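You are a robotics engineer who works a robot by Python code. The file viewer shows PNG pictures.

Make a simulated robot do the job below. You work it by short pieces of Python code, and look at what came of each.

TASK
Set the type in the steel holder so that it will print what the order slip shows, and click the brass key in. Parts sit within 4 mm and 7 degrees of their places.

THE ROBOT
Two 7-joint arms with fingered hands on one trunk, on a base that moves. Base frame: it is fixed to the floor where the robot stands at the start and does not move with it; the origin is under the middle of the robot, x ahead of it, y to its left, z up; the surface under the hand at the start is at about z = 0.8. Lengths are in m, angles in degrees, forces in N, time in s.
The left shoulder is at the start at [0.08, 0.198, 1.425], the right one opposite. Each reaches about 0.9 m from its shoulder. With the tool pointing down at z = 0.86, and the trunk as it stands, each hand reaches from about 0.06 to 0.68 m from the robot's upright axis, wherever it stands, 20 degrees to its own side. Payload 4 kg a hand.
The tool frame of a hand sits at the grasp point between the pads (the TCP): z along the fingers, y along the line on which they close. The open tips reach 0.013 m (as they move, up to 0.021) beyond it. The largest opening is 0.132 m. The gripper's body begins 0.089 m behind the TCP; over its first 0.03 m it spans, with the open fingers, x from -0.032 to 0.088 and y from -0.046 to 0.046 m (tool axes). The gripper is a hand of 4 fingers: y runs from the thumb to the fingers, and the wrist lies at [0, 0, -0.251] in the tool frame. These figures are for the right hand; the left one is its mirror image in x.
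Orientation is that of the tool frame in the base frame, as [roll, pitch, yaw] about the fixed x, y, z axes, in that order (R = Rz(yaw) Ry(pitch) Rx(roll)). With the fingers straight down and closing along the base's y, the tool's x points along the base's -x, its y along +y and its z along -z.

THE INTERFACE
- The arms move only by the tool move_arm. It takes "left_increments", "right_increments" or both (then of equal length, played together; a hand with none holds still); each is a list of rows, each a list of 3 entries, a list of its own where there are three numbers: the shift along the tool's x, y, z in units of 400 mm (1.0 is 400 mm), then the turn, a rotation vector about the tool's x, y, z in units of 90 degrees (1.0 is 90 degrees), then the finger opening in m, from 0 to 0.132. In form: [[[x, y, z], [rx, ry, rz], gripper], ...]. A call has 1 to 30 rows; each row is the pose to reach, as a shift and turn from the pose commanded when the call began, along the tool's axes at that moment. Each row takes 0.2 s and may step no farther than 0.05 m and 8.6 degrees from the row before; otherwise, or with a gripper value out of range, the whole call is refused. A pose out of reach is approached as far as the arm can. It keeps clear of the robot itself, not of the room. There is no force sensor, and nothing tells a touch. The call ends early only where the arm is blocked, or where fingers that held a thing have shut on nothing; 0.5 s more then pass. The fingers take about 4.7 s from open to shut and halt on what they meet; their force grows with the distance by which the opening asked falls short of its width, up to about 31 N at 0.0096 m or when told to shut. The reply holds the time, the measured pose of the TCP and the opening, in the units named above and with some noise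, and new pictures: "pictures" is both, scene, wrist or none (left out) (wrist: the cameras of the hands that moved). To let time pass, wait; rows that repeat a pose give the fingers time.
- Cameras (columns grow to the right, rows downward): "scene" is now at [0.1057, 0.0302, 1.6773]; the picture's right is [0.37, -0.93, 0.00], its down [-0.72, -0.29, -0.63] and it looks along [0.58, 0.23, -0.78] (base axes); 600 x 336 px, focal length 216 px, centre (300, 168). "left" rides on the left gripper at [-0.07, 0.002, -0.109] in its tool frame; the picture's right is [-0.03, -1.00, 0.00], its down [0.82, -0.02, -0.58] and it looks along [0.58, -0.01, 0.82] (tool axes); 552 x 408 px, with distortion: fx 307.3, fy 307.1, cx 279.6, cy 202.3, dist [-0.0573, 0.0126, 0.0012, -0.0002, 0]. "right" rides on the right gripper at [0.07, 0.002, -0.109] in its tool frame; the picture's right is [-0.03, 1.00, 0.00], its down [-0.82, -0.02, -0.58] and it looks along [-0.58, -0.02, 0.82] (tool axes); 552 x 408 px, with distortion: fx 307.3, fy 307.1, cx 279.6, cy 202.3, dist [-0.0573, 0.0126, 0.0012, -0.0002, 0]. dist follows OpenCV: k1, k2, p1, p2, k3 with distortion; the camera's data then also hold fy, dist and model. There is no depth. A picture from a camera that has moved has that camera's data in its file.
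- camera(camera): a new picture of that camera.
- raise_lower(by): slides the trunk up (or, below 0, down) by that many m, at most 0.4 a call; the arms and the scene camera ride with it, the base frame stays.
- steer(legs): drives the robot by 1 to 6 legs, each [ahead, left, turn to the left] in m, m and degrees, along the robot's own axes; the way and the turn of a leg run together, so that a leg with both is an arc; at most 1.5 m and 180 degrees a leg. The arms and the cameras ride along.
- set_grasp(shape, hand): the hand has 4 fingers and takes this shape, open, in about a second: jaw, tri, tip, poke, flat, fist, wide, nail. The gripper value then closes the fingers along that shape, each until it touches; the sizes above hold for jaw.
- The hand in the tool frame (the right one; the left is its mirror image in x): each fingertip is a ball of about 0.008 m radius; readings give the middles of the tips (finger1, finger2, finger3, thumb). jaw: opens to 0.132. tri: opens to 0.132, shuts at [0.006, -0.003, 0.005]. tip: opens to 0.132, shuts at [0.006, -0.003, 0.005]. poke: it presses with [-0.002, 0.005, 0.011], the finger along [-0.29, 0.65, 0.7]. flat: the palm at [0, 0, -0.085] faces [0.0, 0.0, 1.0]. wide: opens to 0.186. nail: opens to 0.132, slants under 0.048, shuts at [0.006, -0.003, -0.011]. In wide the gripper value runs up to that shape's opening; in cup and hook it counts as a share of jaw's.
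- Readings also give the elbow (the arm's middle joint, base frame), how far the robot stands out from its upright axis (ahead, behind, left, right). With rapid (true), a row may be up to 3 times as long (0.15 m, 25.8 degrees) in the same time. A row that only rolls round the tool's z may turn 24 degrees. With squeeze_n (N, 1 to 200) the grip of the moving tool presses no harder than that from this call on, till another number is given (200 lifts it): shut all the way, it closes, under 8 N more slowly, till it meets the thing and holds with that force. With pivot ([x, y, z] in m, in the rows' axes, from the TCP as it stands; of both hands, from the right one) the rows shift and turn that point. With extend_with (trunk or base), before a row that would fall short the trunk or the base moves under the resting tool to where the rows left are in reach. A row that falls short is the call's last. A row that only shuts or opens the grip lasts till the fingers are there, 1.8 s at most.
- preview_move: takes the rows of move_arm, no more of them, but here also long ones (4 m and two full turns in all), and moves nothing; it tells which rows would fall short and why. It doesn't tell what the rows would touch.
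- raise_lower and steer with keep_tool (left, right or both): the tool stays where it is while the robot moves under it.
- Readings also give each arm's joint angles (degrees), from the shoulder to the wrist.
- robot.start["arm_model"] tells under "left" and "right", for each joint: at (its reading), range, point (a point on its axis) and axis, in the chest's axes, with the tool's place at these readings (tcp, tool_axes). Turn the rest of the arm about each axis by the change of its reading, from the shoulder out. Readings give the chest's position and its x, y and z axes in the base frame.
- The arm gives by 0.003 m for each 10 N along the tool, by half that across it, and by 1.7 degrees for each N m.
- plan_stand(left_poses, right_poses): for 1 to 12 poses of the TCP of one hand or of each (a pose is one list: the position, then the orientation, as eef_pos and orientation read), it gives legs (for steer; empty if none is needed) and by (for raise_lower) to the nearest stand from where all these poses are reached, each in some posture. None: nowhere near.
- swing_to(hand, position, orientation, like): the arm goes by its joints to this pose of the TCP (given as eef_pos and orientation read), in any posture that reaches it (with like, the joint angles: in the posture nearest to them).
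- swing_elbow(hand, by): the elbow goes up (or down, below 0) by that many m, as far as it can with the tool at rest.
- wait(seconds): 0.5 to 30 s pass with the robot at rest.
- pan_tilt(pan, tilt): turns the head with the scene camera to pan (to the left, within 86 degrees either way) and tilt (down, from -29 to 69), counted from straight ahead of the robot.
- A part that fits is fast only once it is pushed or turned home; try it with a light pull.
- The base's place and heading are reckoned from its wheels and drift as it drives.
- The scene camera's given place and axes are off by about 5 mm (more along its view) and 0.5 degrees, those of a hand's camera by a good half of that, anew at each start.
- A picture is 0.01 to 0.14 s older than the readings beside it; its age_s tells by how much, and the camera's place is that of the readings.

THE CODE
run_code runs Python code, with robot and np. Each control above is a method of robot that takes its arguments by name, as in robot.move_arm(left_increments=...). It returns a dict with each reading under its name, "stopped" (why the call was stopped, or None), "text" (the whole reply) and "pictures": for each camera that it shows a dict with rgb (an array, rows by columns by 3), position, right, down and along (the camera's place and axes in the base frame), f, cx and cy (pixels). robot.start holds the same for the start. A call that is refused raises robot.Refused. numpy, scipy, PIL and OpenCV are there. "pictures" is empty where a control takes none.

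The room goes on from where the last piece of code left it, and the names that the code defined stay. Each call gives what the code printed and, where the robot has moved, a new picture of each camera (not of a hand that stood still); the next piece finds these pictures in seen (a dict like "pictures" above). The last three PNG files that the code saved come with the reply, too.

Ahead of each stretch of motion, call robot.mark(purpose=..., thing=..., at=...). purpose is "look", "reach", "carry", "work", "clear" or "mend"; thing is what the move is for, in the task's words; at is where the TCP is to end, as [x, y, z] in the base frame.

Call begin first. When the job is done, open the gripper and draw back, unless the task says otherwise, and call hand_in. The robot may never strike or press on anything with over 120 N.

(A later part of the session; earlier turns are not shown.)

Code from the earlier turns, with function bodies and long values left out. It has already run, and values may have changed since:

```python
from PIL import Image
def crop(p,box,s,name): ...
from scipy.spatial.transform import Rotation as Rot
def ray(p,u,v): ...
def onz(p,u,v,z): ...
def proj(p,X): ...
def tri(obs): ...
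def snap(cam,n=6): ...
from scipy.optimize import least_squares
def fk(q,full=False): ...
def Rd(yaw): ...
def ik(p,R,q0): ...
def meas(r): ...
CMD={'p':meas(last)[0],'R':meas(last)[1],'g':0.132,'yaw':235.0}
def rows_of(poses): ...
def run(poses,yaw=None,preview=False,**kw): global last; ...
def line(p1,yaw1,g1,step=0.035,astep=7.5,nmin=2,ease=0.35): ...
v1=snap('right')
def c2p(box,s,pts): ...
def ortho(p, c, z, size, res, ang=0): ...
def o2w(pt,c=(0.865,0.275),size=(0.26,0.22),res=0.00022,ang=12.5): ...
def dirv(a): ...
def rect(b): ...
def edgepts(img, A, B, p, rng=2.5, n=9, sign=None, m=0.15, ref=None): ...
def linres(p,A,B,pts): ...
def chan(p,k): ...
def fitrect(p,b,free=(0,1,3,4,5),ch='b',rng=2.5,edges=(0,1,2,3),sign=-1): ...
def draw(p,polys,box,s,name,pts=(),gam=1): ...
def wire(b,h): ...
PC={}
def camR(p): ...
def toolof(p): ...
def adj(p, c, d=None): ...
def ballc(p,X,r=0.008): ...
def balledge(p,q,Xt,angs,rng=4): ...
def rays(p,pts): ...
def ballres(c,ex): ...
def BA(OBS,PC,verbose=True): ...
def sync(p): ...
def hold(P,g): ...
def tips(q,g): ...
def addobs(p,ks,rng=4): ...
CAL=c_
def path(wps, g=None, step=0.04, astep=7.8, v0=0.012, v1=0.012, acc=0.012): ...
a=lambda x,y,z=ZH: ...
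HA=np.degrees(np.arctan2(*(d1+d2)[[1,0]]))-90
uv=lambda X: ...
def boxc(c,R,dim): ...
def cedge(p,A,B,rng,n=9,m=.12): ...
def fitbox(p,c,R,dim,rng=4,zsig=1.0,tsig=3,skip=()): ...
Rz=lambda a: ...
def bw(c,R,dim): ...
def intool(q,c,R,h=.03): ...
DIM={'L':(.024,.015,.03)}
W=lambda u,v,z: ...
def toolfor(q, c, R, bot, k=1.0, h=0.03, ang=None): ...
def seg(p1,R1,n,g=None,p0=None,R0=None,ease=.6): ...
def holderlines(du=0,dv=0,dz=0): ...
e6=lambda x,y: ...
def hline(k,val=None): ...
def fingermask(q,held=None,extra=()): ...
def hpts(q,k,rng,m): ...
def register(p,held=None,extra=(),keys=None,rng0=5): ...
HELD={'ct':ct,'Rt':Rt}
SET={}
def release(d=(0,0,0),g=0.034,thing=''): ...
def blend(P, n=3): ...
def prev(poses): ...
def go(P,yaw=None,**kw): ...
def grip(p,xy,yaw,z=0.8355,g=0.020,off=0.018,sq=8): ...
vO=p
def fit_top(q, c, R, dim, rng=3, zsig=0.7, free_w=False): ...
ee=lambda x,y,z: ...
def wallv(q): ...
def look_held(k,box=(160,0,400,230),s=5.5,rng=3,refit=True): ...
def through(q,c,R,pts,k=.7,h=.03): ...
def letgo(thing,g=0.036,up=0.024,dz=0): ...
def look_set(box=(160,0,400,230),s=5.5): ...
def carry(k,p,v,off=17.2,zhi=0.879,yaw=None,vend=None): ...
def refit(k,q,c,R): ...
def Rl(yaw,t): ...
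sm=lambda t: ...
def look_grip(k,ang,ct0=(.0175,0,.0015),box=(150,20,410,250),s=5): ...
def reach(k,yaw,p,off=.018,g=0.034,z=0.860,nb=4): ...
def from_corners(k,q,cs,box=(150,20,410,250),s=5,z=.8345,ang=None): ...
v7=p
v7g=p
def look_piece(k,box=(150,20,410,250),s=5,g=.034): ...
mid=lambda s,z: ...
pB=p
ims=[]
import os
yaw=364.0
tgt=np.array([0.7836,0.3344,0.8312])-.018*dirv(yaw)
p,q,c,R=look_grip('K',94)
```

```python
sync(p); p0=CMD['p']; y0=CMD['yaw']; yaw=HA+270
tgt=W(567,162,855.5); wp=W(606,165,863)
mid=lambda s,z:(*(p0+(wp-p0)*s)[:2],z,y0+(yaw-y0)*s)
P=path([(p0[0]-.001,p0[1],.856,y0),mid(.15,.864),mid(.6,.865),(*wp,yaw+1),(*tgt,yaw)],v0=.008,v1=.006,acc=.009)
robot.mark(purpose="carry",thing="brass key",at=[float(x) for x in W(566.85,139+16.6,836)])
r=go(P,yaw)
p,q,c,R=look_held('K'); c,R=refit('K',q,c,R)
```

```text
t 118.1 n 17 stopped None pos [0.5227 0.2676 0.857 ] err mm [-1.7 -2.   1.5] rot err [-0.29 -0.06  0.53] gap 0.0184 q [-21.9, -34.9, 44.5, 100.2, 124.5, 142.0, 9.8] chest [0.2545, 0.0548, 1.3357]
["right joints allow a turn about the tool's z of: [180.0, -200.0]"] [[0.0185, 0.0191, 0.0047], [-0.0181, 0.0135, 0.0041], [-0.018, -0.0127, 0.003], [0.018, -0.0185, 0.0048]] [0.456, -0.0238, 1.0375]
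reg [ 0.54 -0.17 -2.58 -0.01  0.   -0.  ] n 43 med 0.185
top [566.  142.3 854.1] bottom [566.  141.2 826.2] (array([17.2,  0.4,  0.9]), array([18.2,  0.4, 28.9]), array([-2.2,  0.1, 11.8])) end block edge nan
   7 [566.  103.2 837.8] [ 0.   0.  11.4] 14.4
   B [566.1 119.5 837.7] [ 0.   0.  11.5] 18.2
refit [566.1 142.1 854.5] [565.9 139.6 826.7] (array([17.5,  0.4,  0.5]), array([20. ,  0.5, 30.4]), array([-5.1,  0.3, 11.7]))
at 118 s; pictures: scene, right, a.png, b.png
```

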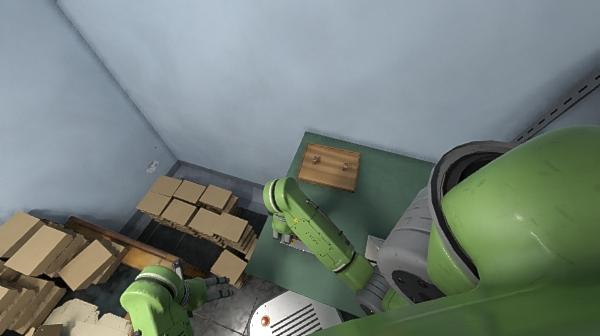

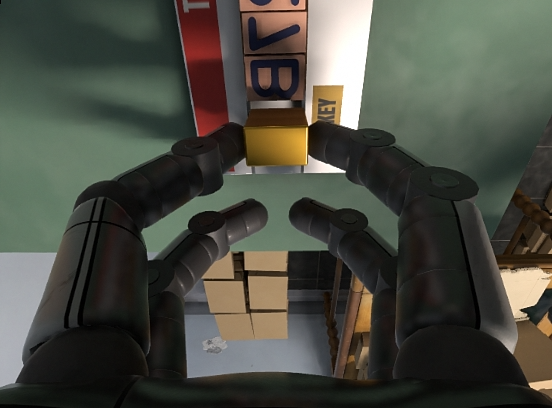

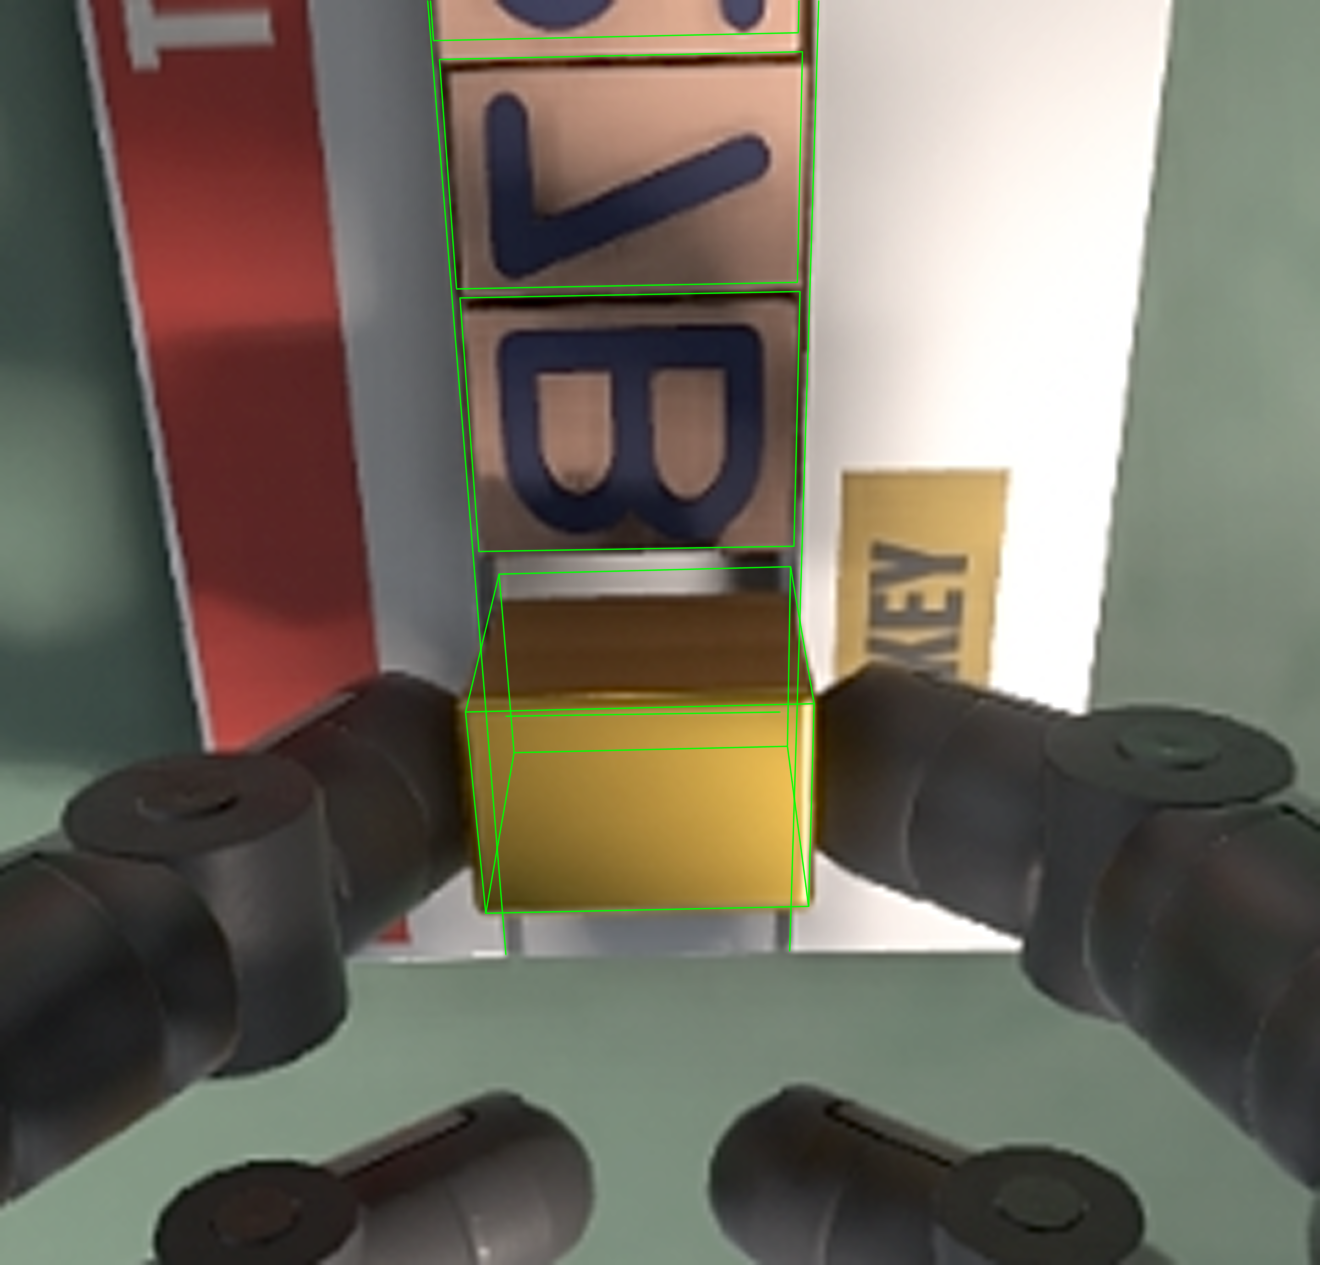

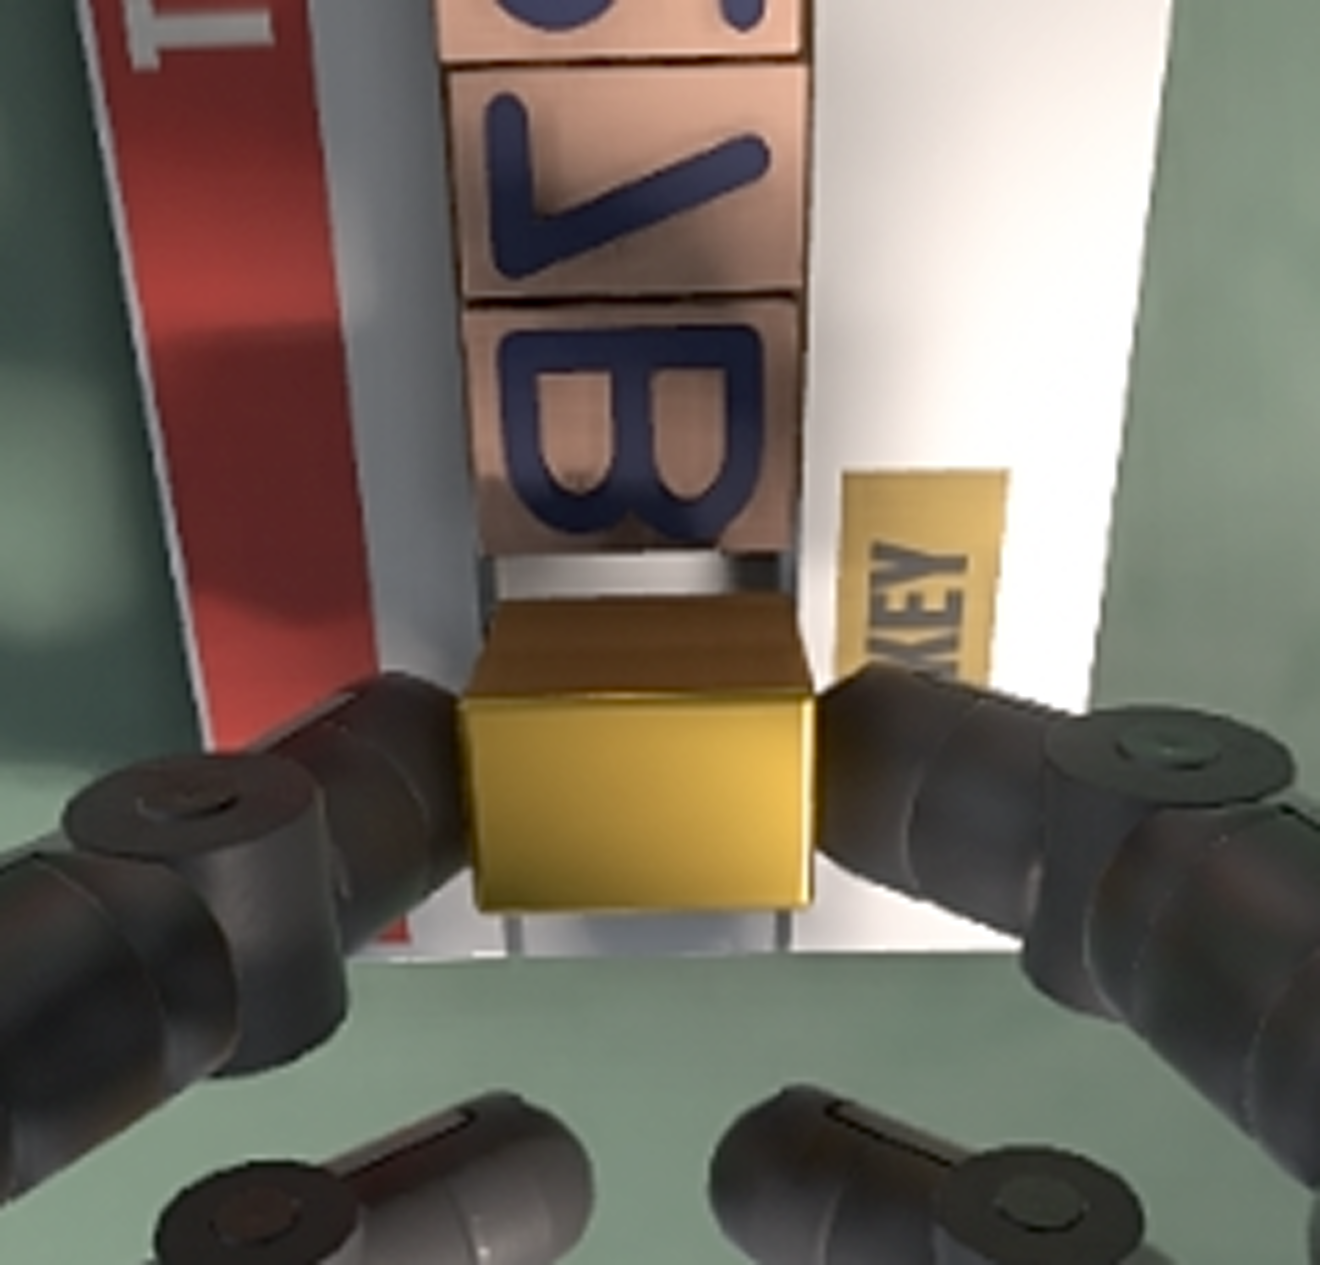

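```python
def pnp(k,q,c,cs,box=(160,0),s=5.5):
    px=np.array(c2p(box,s,cs)); R0=Rz(HA); C0=proj(q,boxc(c,R0,DIM[k])); idx=[int(np.linalg.norm(C0-x,axis=1).argmin()) for x in px]
    mk=lambda x:(c+x[:3]/1000,Rot.from_rotvec(x[3:],degrees=True).as_matrix()@R0)
    s_=least_squares(lambda x:np.r_[(proj(q,boxc(*mk(x),DIM[k])[idx])-px).ravel()/.4,x[2]/.7],np.zeros(6))
    c1,R1=mk(s_.x); print(idx,uv(c1),uv(c1-R1[:,2]*DIM[k][2]),intool(q,c1,R1,DIM[k][2]),s_.fun.std().round(2)); return c1,R1
c,R=pnp('K',q,c,[(461,702),(817,696),(479,914),(814,909),(503,600),(792,594)])
HELD.update(ct=q['tR'].T@(c-q['tp']),Rt=q['tR'].T@R)
print(uv(q['tp']))
```

```text
[1, 2, 0, 3, 5, 6] [566.1 141.4 855.5] [565.9 143.2 827.6] (array([18.2,  0.4, -0.5]), array([16.2,  0.5, 27.5]), array([ 3.8,  0.4, 11.7])) 0.84
[566.3 159.6 855. ]
at 118 s; pictures: none, as the robot has not moved
```

```python
r=go(through(q,c,R,[(566.85,138.8,820.5,3),(566.85,138.8,815,2),(566.85,139.1,809,2)],k=.85,h=.028))
p,q,c,R=look_held('K',rng=2)
```

```text
t 120.0 n 7 stopped None pos [0.5241 0.2662 0.8389] err mm [-1.6  1.5  3.5] rot err [ 0.48 -0.15 -0.09] gap 0.0183 q [-22.9, -32.7, 42.6, 97.0, 123.7, 141.0, 11.6] chest [0.2544, 0.0546, 1.3358]
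["right joints allow a turn about the tool's z of: [170.0, -200.0]"] [[0.0183, 0.0188, 0.0064], [-0.0182, 0.0146, 0.0053], [-0.0178, -0.0153, 0.0049], [0.0178, -0.0184, 0.0059]] [0.4577, -0.019, 1.0344]
reg [ 1.56 -1.41 -2.35 -0.02 -0.   -0.01] n 35 med 0.175
top [566.8 140.7 835.4] bottom [566.7 141.1 807.4] (array([17.1,  0.3,  2.2]), array([15.1,  0.5, 30.2]), array([ 1. ,  0. , 11.7])) end block edge nan
   7 [566.3 103.5 834.5] [ 0.   0.  11.4] 14.8
   B [566.5 120.  835.4] [ 0.   0.  11.6] 18.5
at 120 s; pictures: scene, right, a.png, b.png
```

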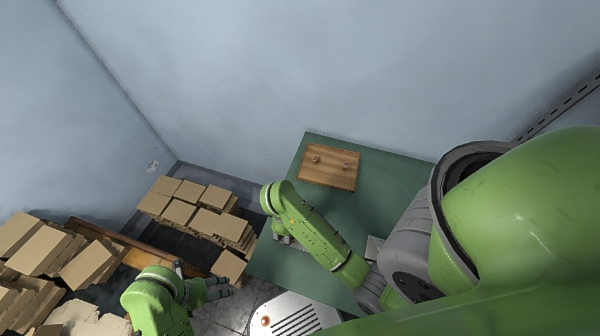

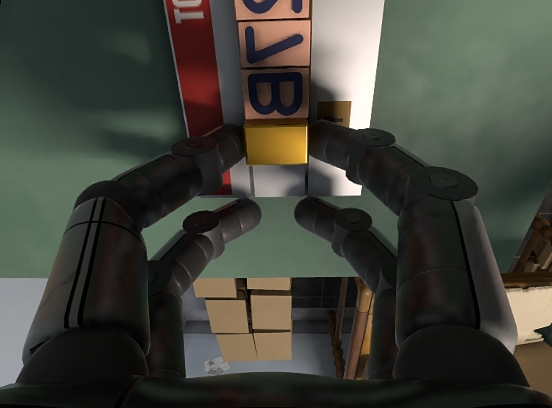

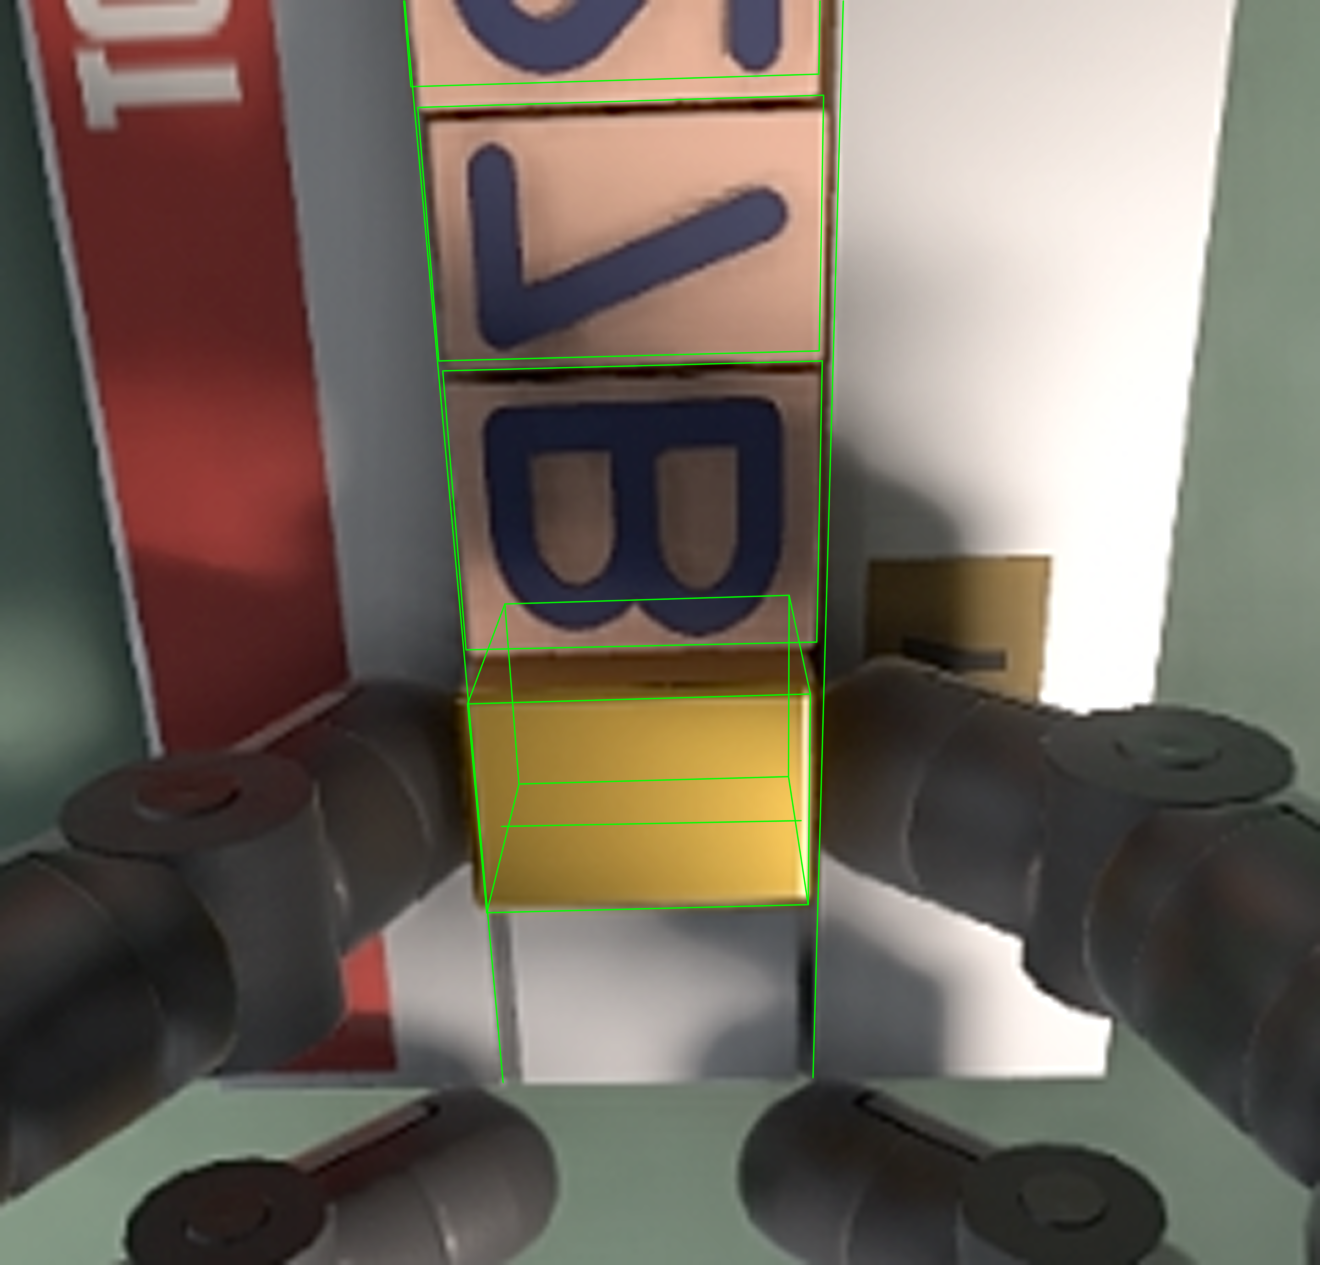

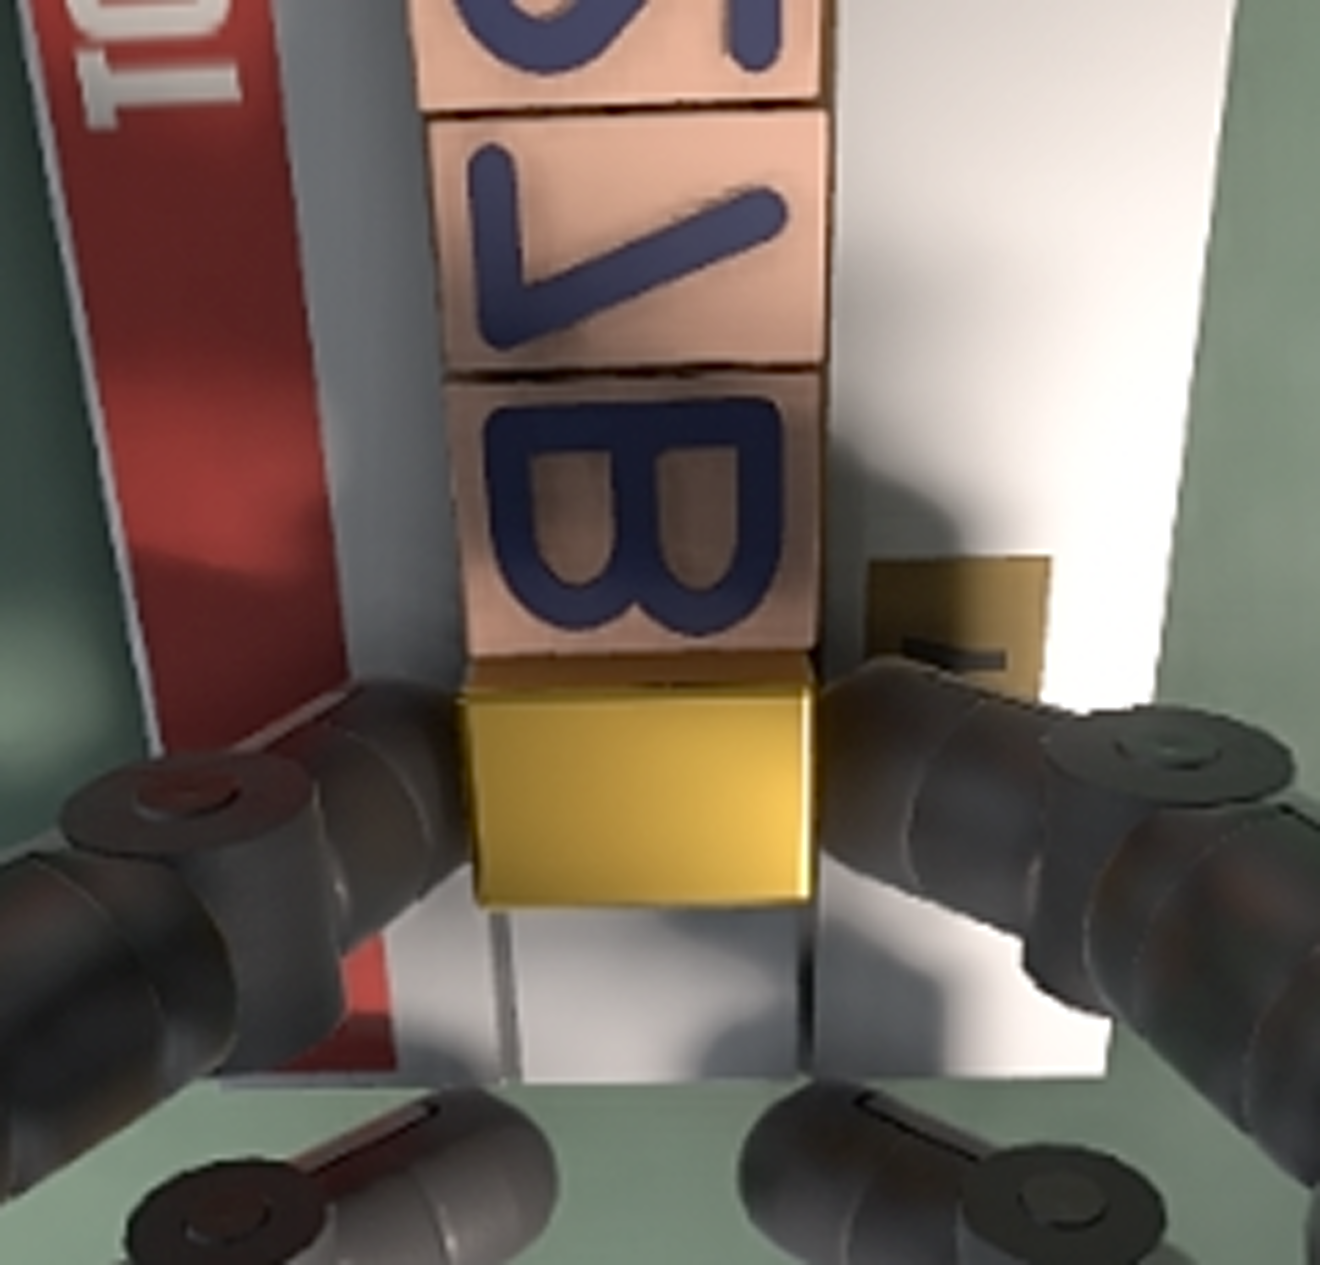

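```python
pK1=p
def keytop(q,cs,box=(160,0),s=5.5):
    px=np.array(c2p(box,s,cs)); c=W(566.8,139.5,836); C0=proj(q,boxc(c,Rz(HA),DIM['K'])[:4]); idx=[int(np.linalg.norm(C0-x,axis=1).argmin()) for x in px]
    s_=least_squares(lambda x:(proj(q,boxc(c+x/1000,Rz(HA),DIM['K'])[idx])-px).ravel(),np.zeros(3)); print('key top',uv(c+s_.x/1000),'tcp',uv(q['tp']))
keytop(q,[(459,695),(818,689),(478,910),(814,904)])
p0,R0=CMD['p'],CMD['R']
robot.mark(purpose="work",thing="brass key",at=[float(x) for x in p0-[0,0,.004]])
r=go([(p0-[0,0,d],R0,0.016) for d in(.002,.004,.006,.008)],squeeze_n=20)
p,q,c,R=look_held('K',rng=2); print(uv(q['tp']))
```

```text
key top [566.7 138.6 839.8] tcp [567.1 157.8 836.7]
t 121.3 n 4 stopped None pos [0.5238 0.2657 0.8372] err mm [-1.5  0.1  8.5] rot err [ 0.08 -0.07  0.32] gap 0.0187 q [-23.0, -32.2, 42.0, 96.8, 124.0, 140.7, 11.7] chest [0.2528, 0.055, 1.3361]
["right joints allow a turn about the tool's z of: [170.0, -200.0]"] [[0.0181, 0.0169, 0.004], [-0.0176, 0.0125, 0.0046], [-0.0182, -0.0023, -0.0016], [0.0177, -0.0177, 0.0047]] [0.4568, -0.0139, 1.0348]
reg [ 0.93  0.77 -2.49 -0.01 -0.   -0.01] n 30 med 0.09
top [566.  140.5 835.6] bottom [566.  141.  807.6] (array([17.5, -0.3,  0.4]), array([15.5, -0.2, 28.3]), array([ 0.9,  0. , 12. ])) end block edge nan
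   7 [566.3 103.5 834.7] [ 0.   0.  11.4] 14.8
   B [566.5 120.2 834.6] [ 0.   0.  11.6] 18.6
[565.6 158.  835. ]
at 121 s; pictures: scene, a.png, b.png
```

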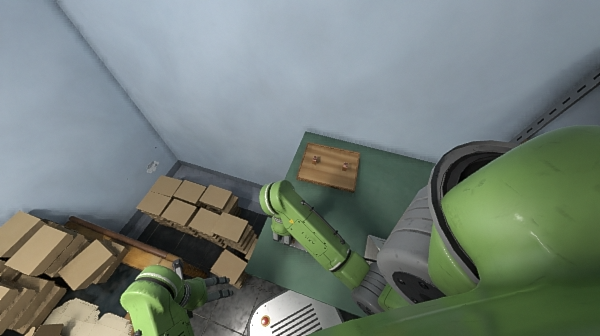

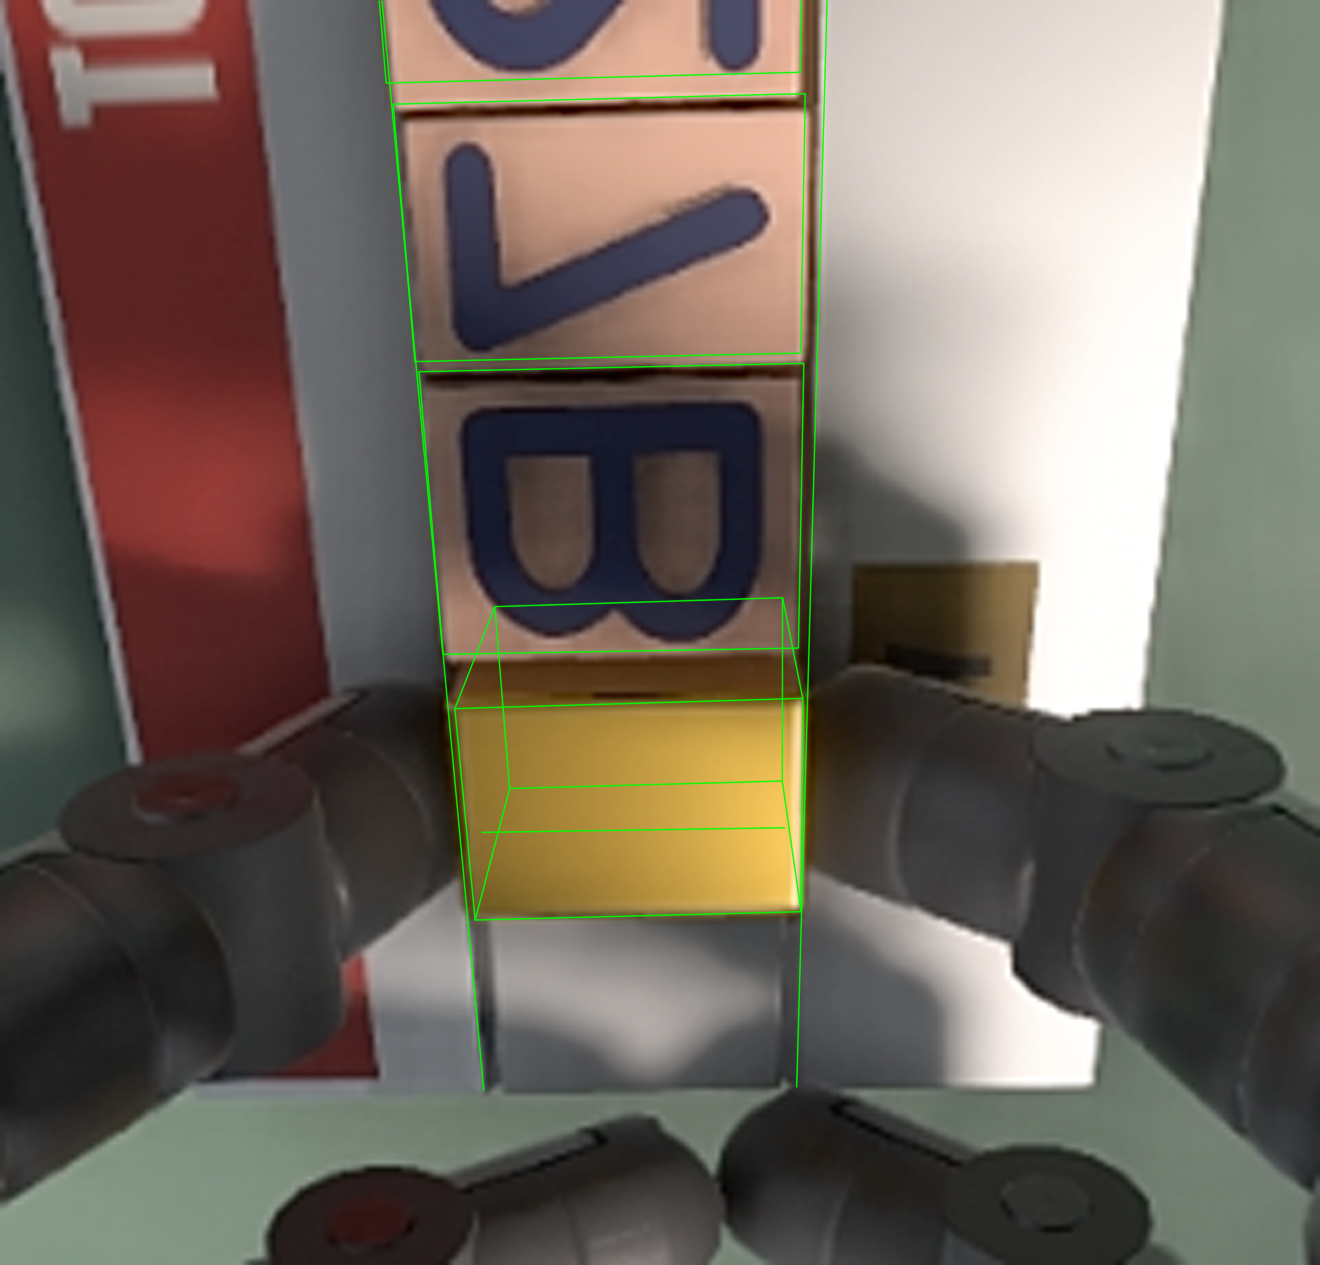

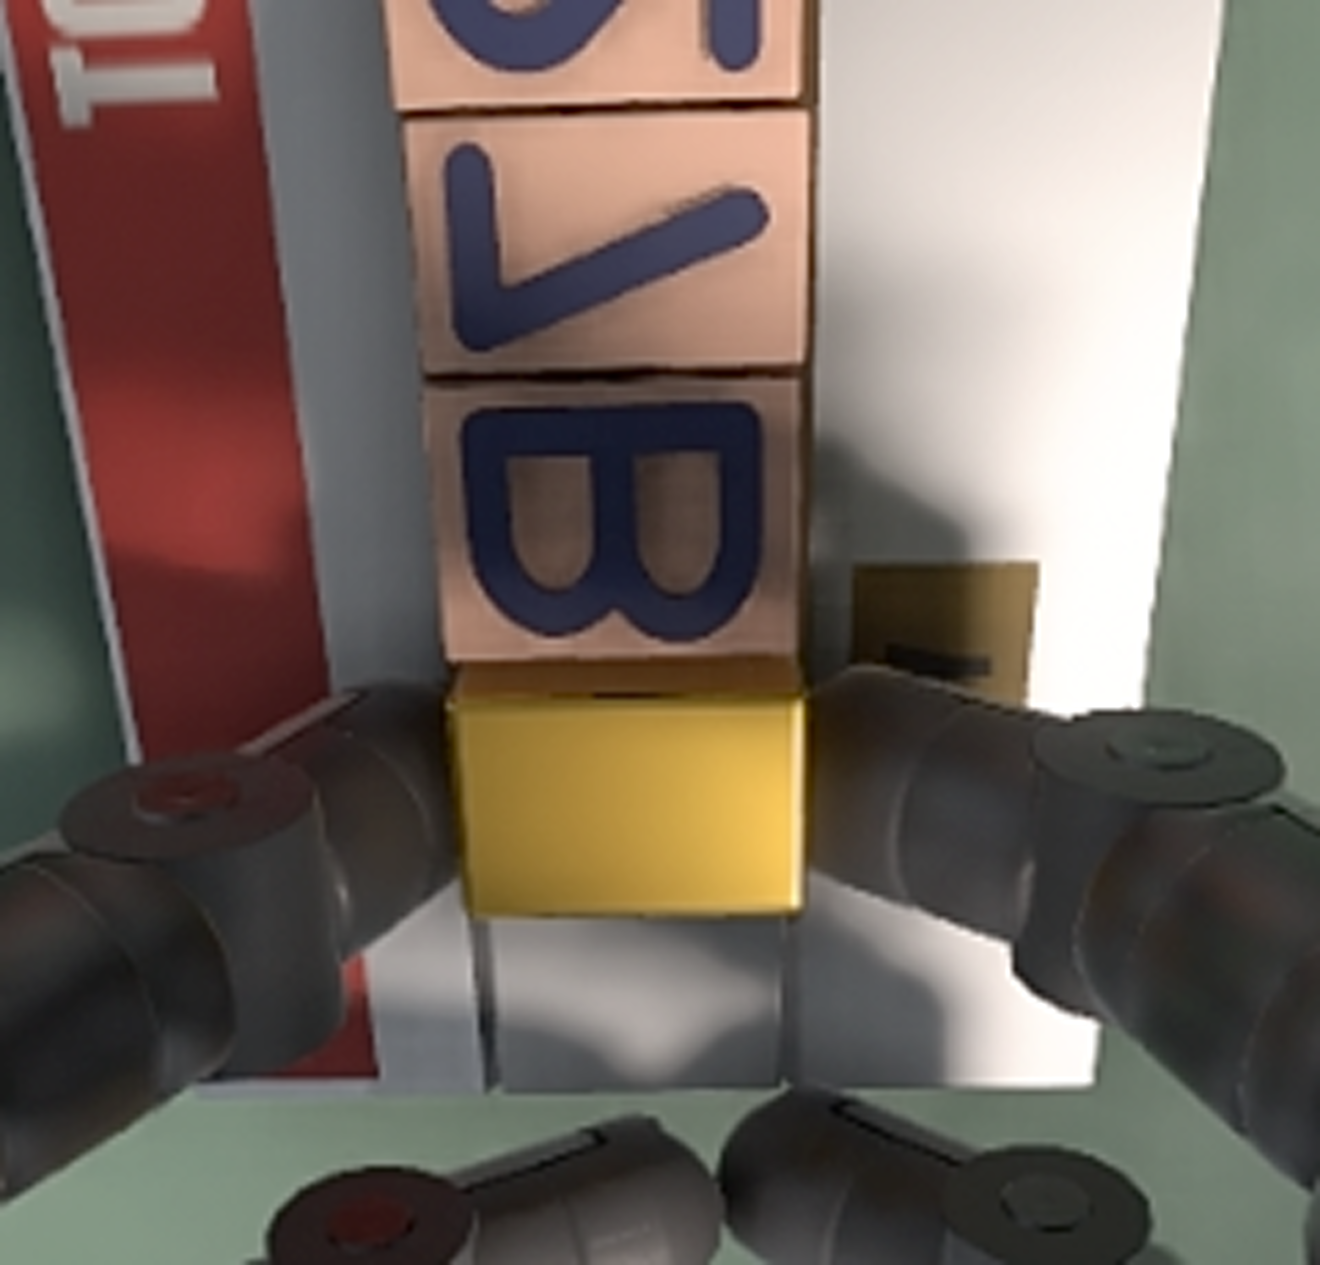

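```python
pK2=p; qK2=q
draw(adj(v7,CAL),[],(180,215,320,320),9,'a.png',gam=.7)
draw(adj(vO,CAL),[],(30,15,210,165),7,'b.png',gam=.7)
draw(adj(v1,CAL),[],(240,85,390,200),9,'c.png',gam=.7)
```

```text
at 121 s; pictures: a.png, b.png, c.png
```

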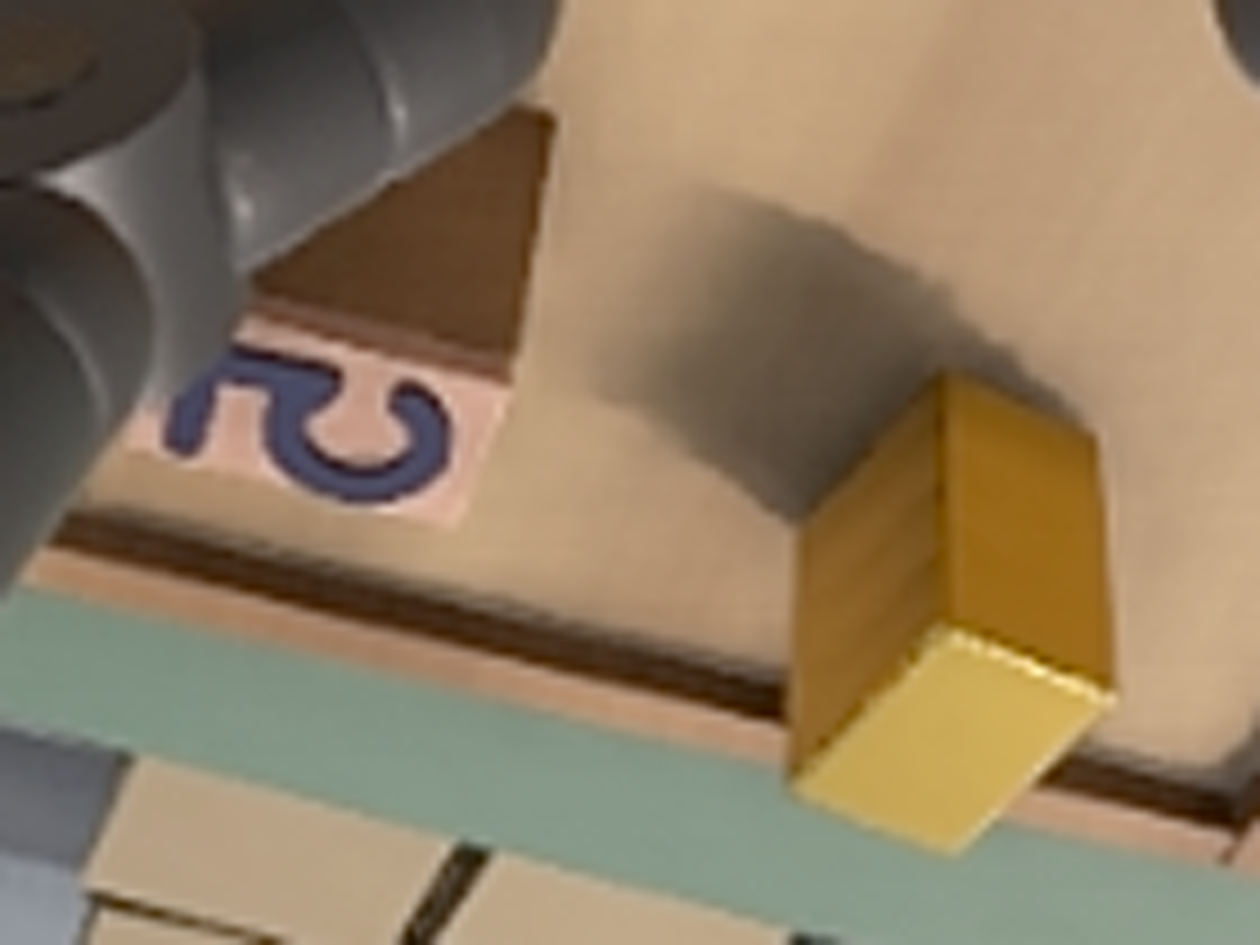

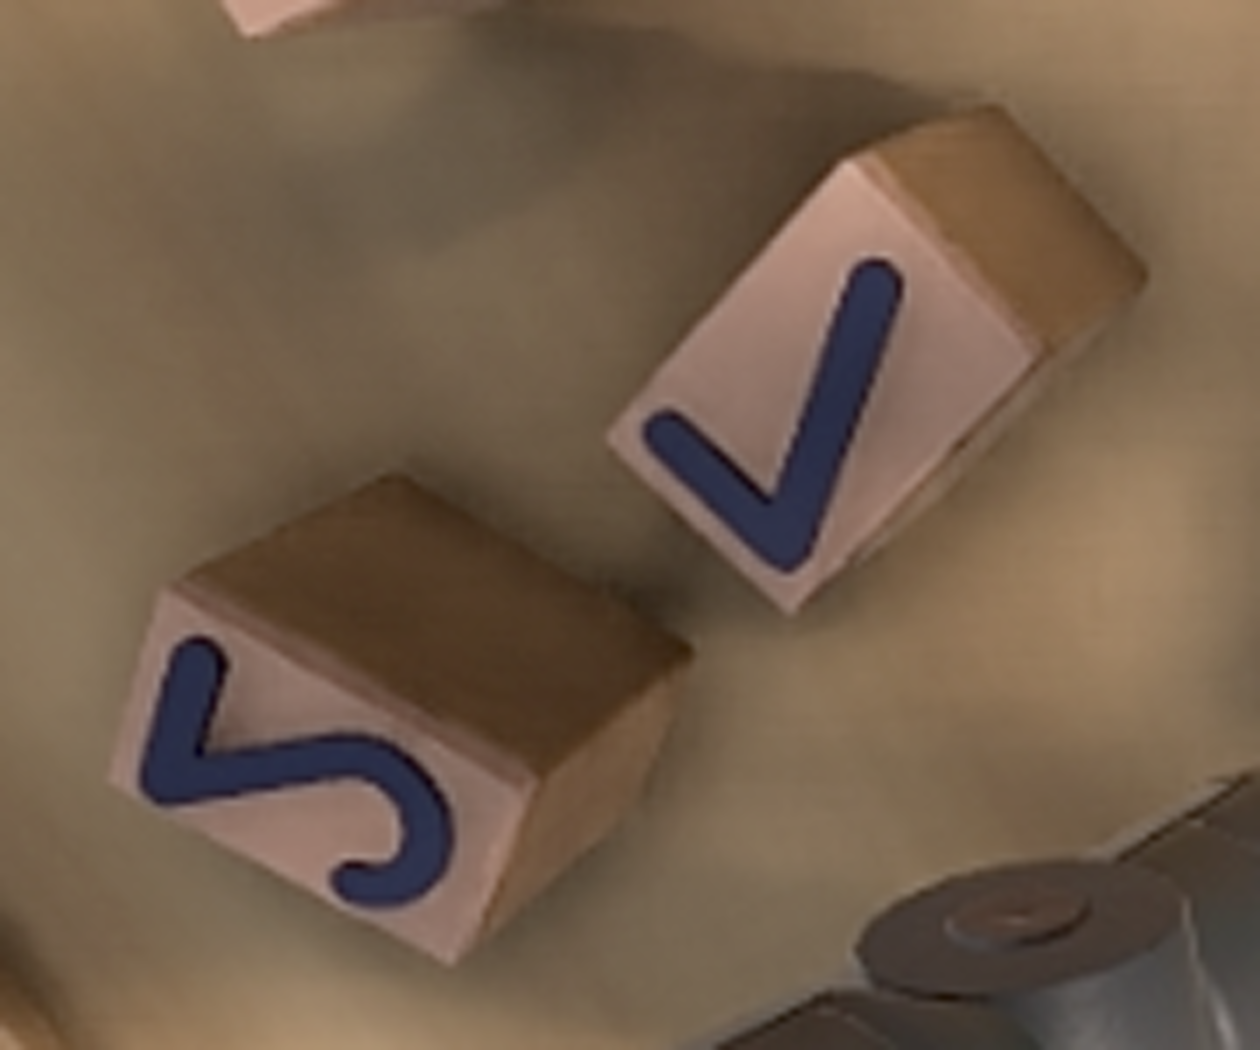

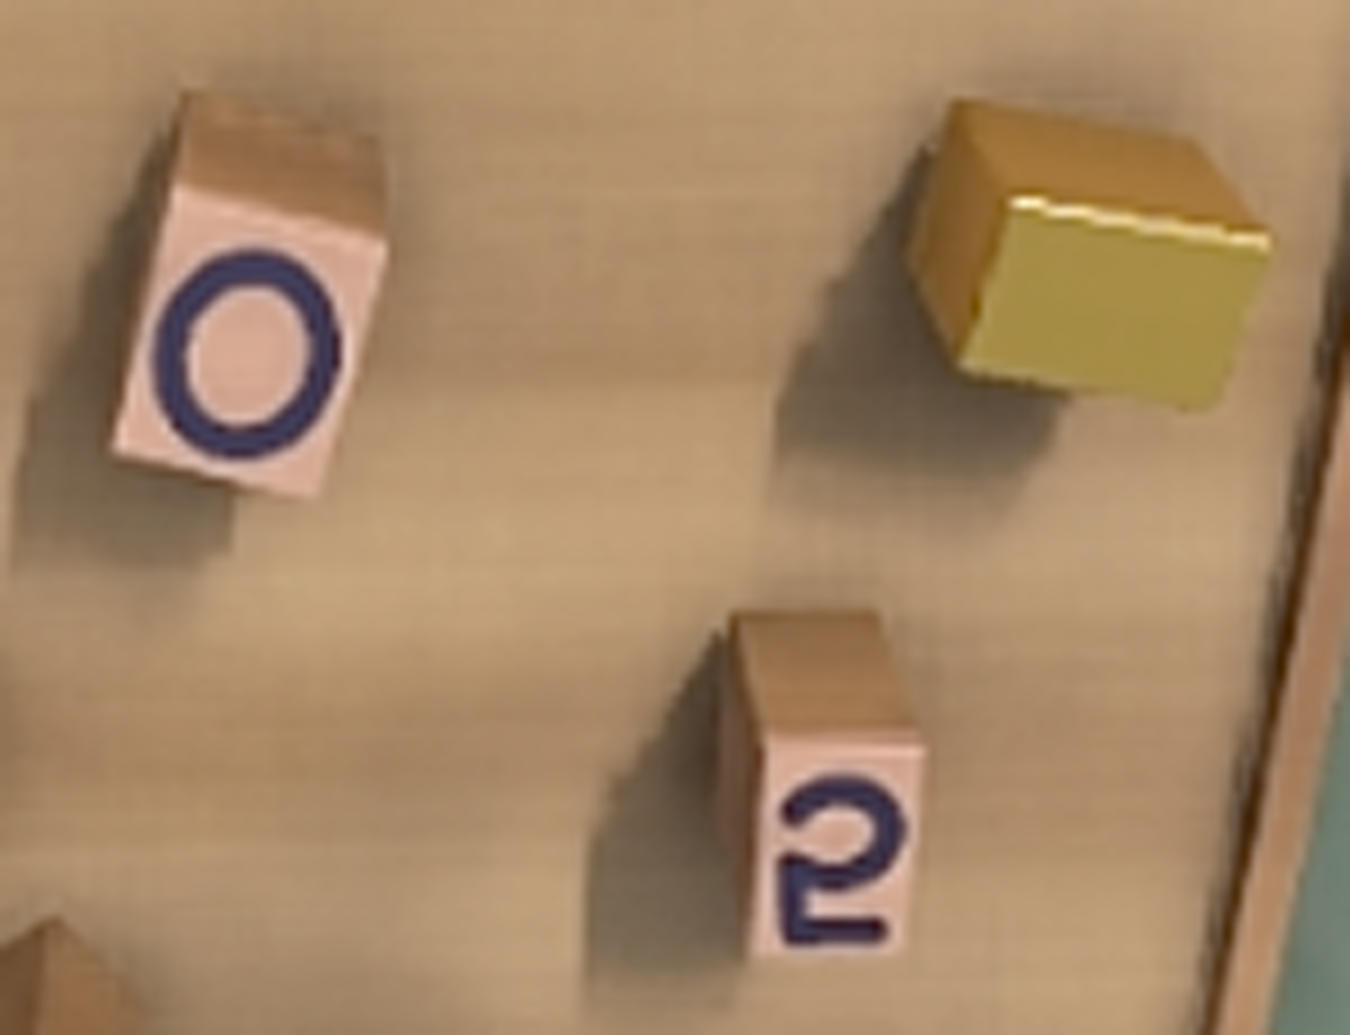

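```python
def dims(v,box,s,k,cs,x0=None):
    qq=adj(v,CAL); px=np.array(c2p(box,s,cs)); x0=np.array(x0 if x0 is not None else [*PC[k][:2]*1000,PC[k][3],*np.array(DIM[k])*1000])
    mk=lambda x:proj(qq,boxc(np.r_[x[0],x[1],804.5+x[5]]/1000,Rz(x[2]),x[3:]/1000))
    idx=[int(np.linalg.norm(mk(x0)-x,axis=1).argmin()) for x in px]
    s_=least_squares(lambda x:(mk(x)[idx]-px).ravel(),x0); print(k,idx,s_.x.round(2),s_.fun.std().round(2))
dims(v7,(180,215),9,'K',[(945,366),(1098,434),(799,524),(950,627),(1119,697),(788,792),(956,862)],[783,339,94,23.5,16,28])
dims(v7,(180,215),9,'5',[(556,115),(511,387),(460,529),(120,445)],[842,332,14.5,24,15,30])
dims(vO,(30,15),7,'2',[(398,470),(694,652),(163,594),(526,790),(449,968),(108,777)])
dims(vO,(30,15),7,'7',[(992,98),(1150,276),(848,160),(1036,358),(790,614),(606,437)])
dims(v1,(240,85),9,'K',[(950,97),(1194,140),(910,250),(1008,197),(1274,240),(1212,412),(956,370)])
dims(v1,(240,85),9,'5',[(730,611),(878,610),(764,743),(926,742),(900,954),(752,955)])
dims(v1,(240,85),9,'O',[(186,90),(381,137),(175,190),(390,240),(317,499),(112,455)])
def zfrom(q,a,b,l,box=(160,0),s=5.5):
    A,B=[onz(q,*x,.836) for x in c2p(box,s,[a,b])]; k=l/np.linalg.norm(A-B); return uv(q['position']+((A+B)/2-q['position'])*k)
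print('B far',zfrom(qK2,(445,661),(797,657),.0235),'key near',zfrom(qK2,(447,702),(808,696),.024),'key far',zfrom(qK2,(466,917),(803,914),.024))
```

```text
K [6, 7, 5, 2, 3, 1, 0] [783.58 338.89  93.37  23.4   15.55  27.74] 0.23
5 [6, 2, 3, 0] [841.72 334.23  16.18  24.55  15.    29.2 ] 0.08
2 [7, 4, 3, 0, 1, 2] [903.92 259.4  141.53  23.81  15.7   28.82] 0.48
7 [6, 7, 2, 3, 0, 1] [862.89 237.33  36.93  23.87  14.25  28.45] 0.45
K [7, 4, 6, 3, 0, 1, 2] [789.29 335.31  94.31  23.47  15.4   27.41] 0.26
5 [6, 7, 2, 3, 0, 1] [847.74 330.32  14.97  24.34  15.17  27.21] 0.16
O [6, 7, 2, 3, 0, 1] [811.01 263.81  -0.66  24.69  18.52  27.07] 0.19
B far [566.4 128.8 837.6] key near [566.  130.9 839.4] key far [566.  146.8 839.4]
at 121 s; pictures: none, as the robot has not moved
```

```python
p0,R0=CMD['p'],CMD['R']
r=go([(p0-[0,0,d],R0,0.014) for d in(.0015,.003,.0045,.006)],squeeze_n=28)
p,q,c,R=look_held('K',rng=2); print(uv(q['tp']))
```

```text
t 122.3 n 4 stopped None pos [0.5235 0.2657 0.8369] err mm [-0.3  0.3  7.9] rot err [ 0.31 -0.38 -0.05] gap 0.0187 q [-23.2, -32.0, 41.8, 96.8, 124.0, 140.4, 12.0] chest [0.2522, 0.0534, 1.3372]
["right joints allow a turn about the tool's z of: [160.0, -200.0]"] [[0.0181, 0.0159, 0.0037], [-0.0182, 0.0129, 0.0023], [-0.0172, 0.0021, -0.0018], [0.019, -0.0185, 0.0047]] [0.4568, -0.0139, 1.0348]
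reg [ 0.43 -0.73 -2.16 -0.01 -0.    0.  ] n 29 med 0.125
top [566.1 140.3 835.7] bottom [566.2 140.8 807.7] (array([17.8, -0.8, -0. ]), array([15.8, -0.7, 27.9]), array([ 1. , -0.3, 11.2])) end block edge nan
   7 [566.3 103.5 834.5] [ 0.   0.  11.4] 14.8
   B [566.6 120.3 834.3] [ 0.   0.  11.8] 18.6
[565.2 158.  834.8]
at 122 s; pictures: scene, a.png, b.png
```

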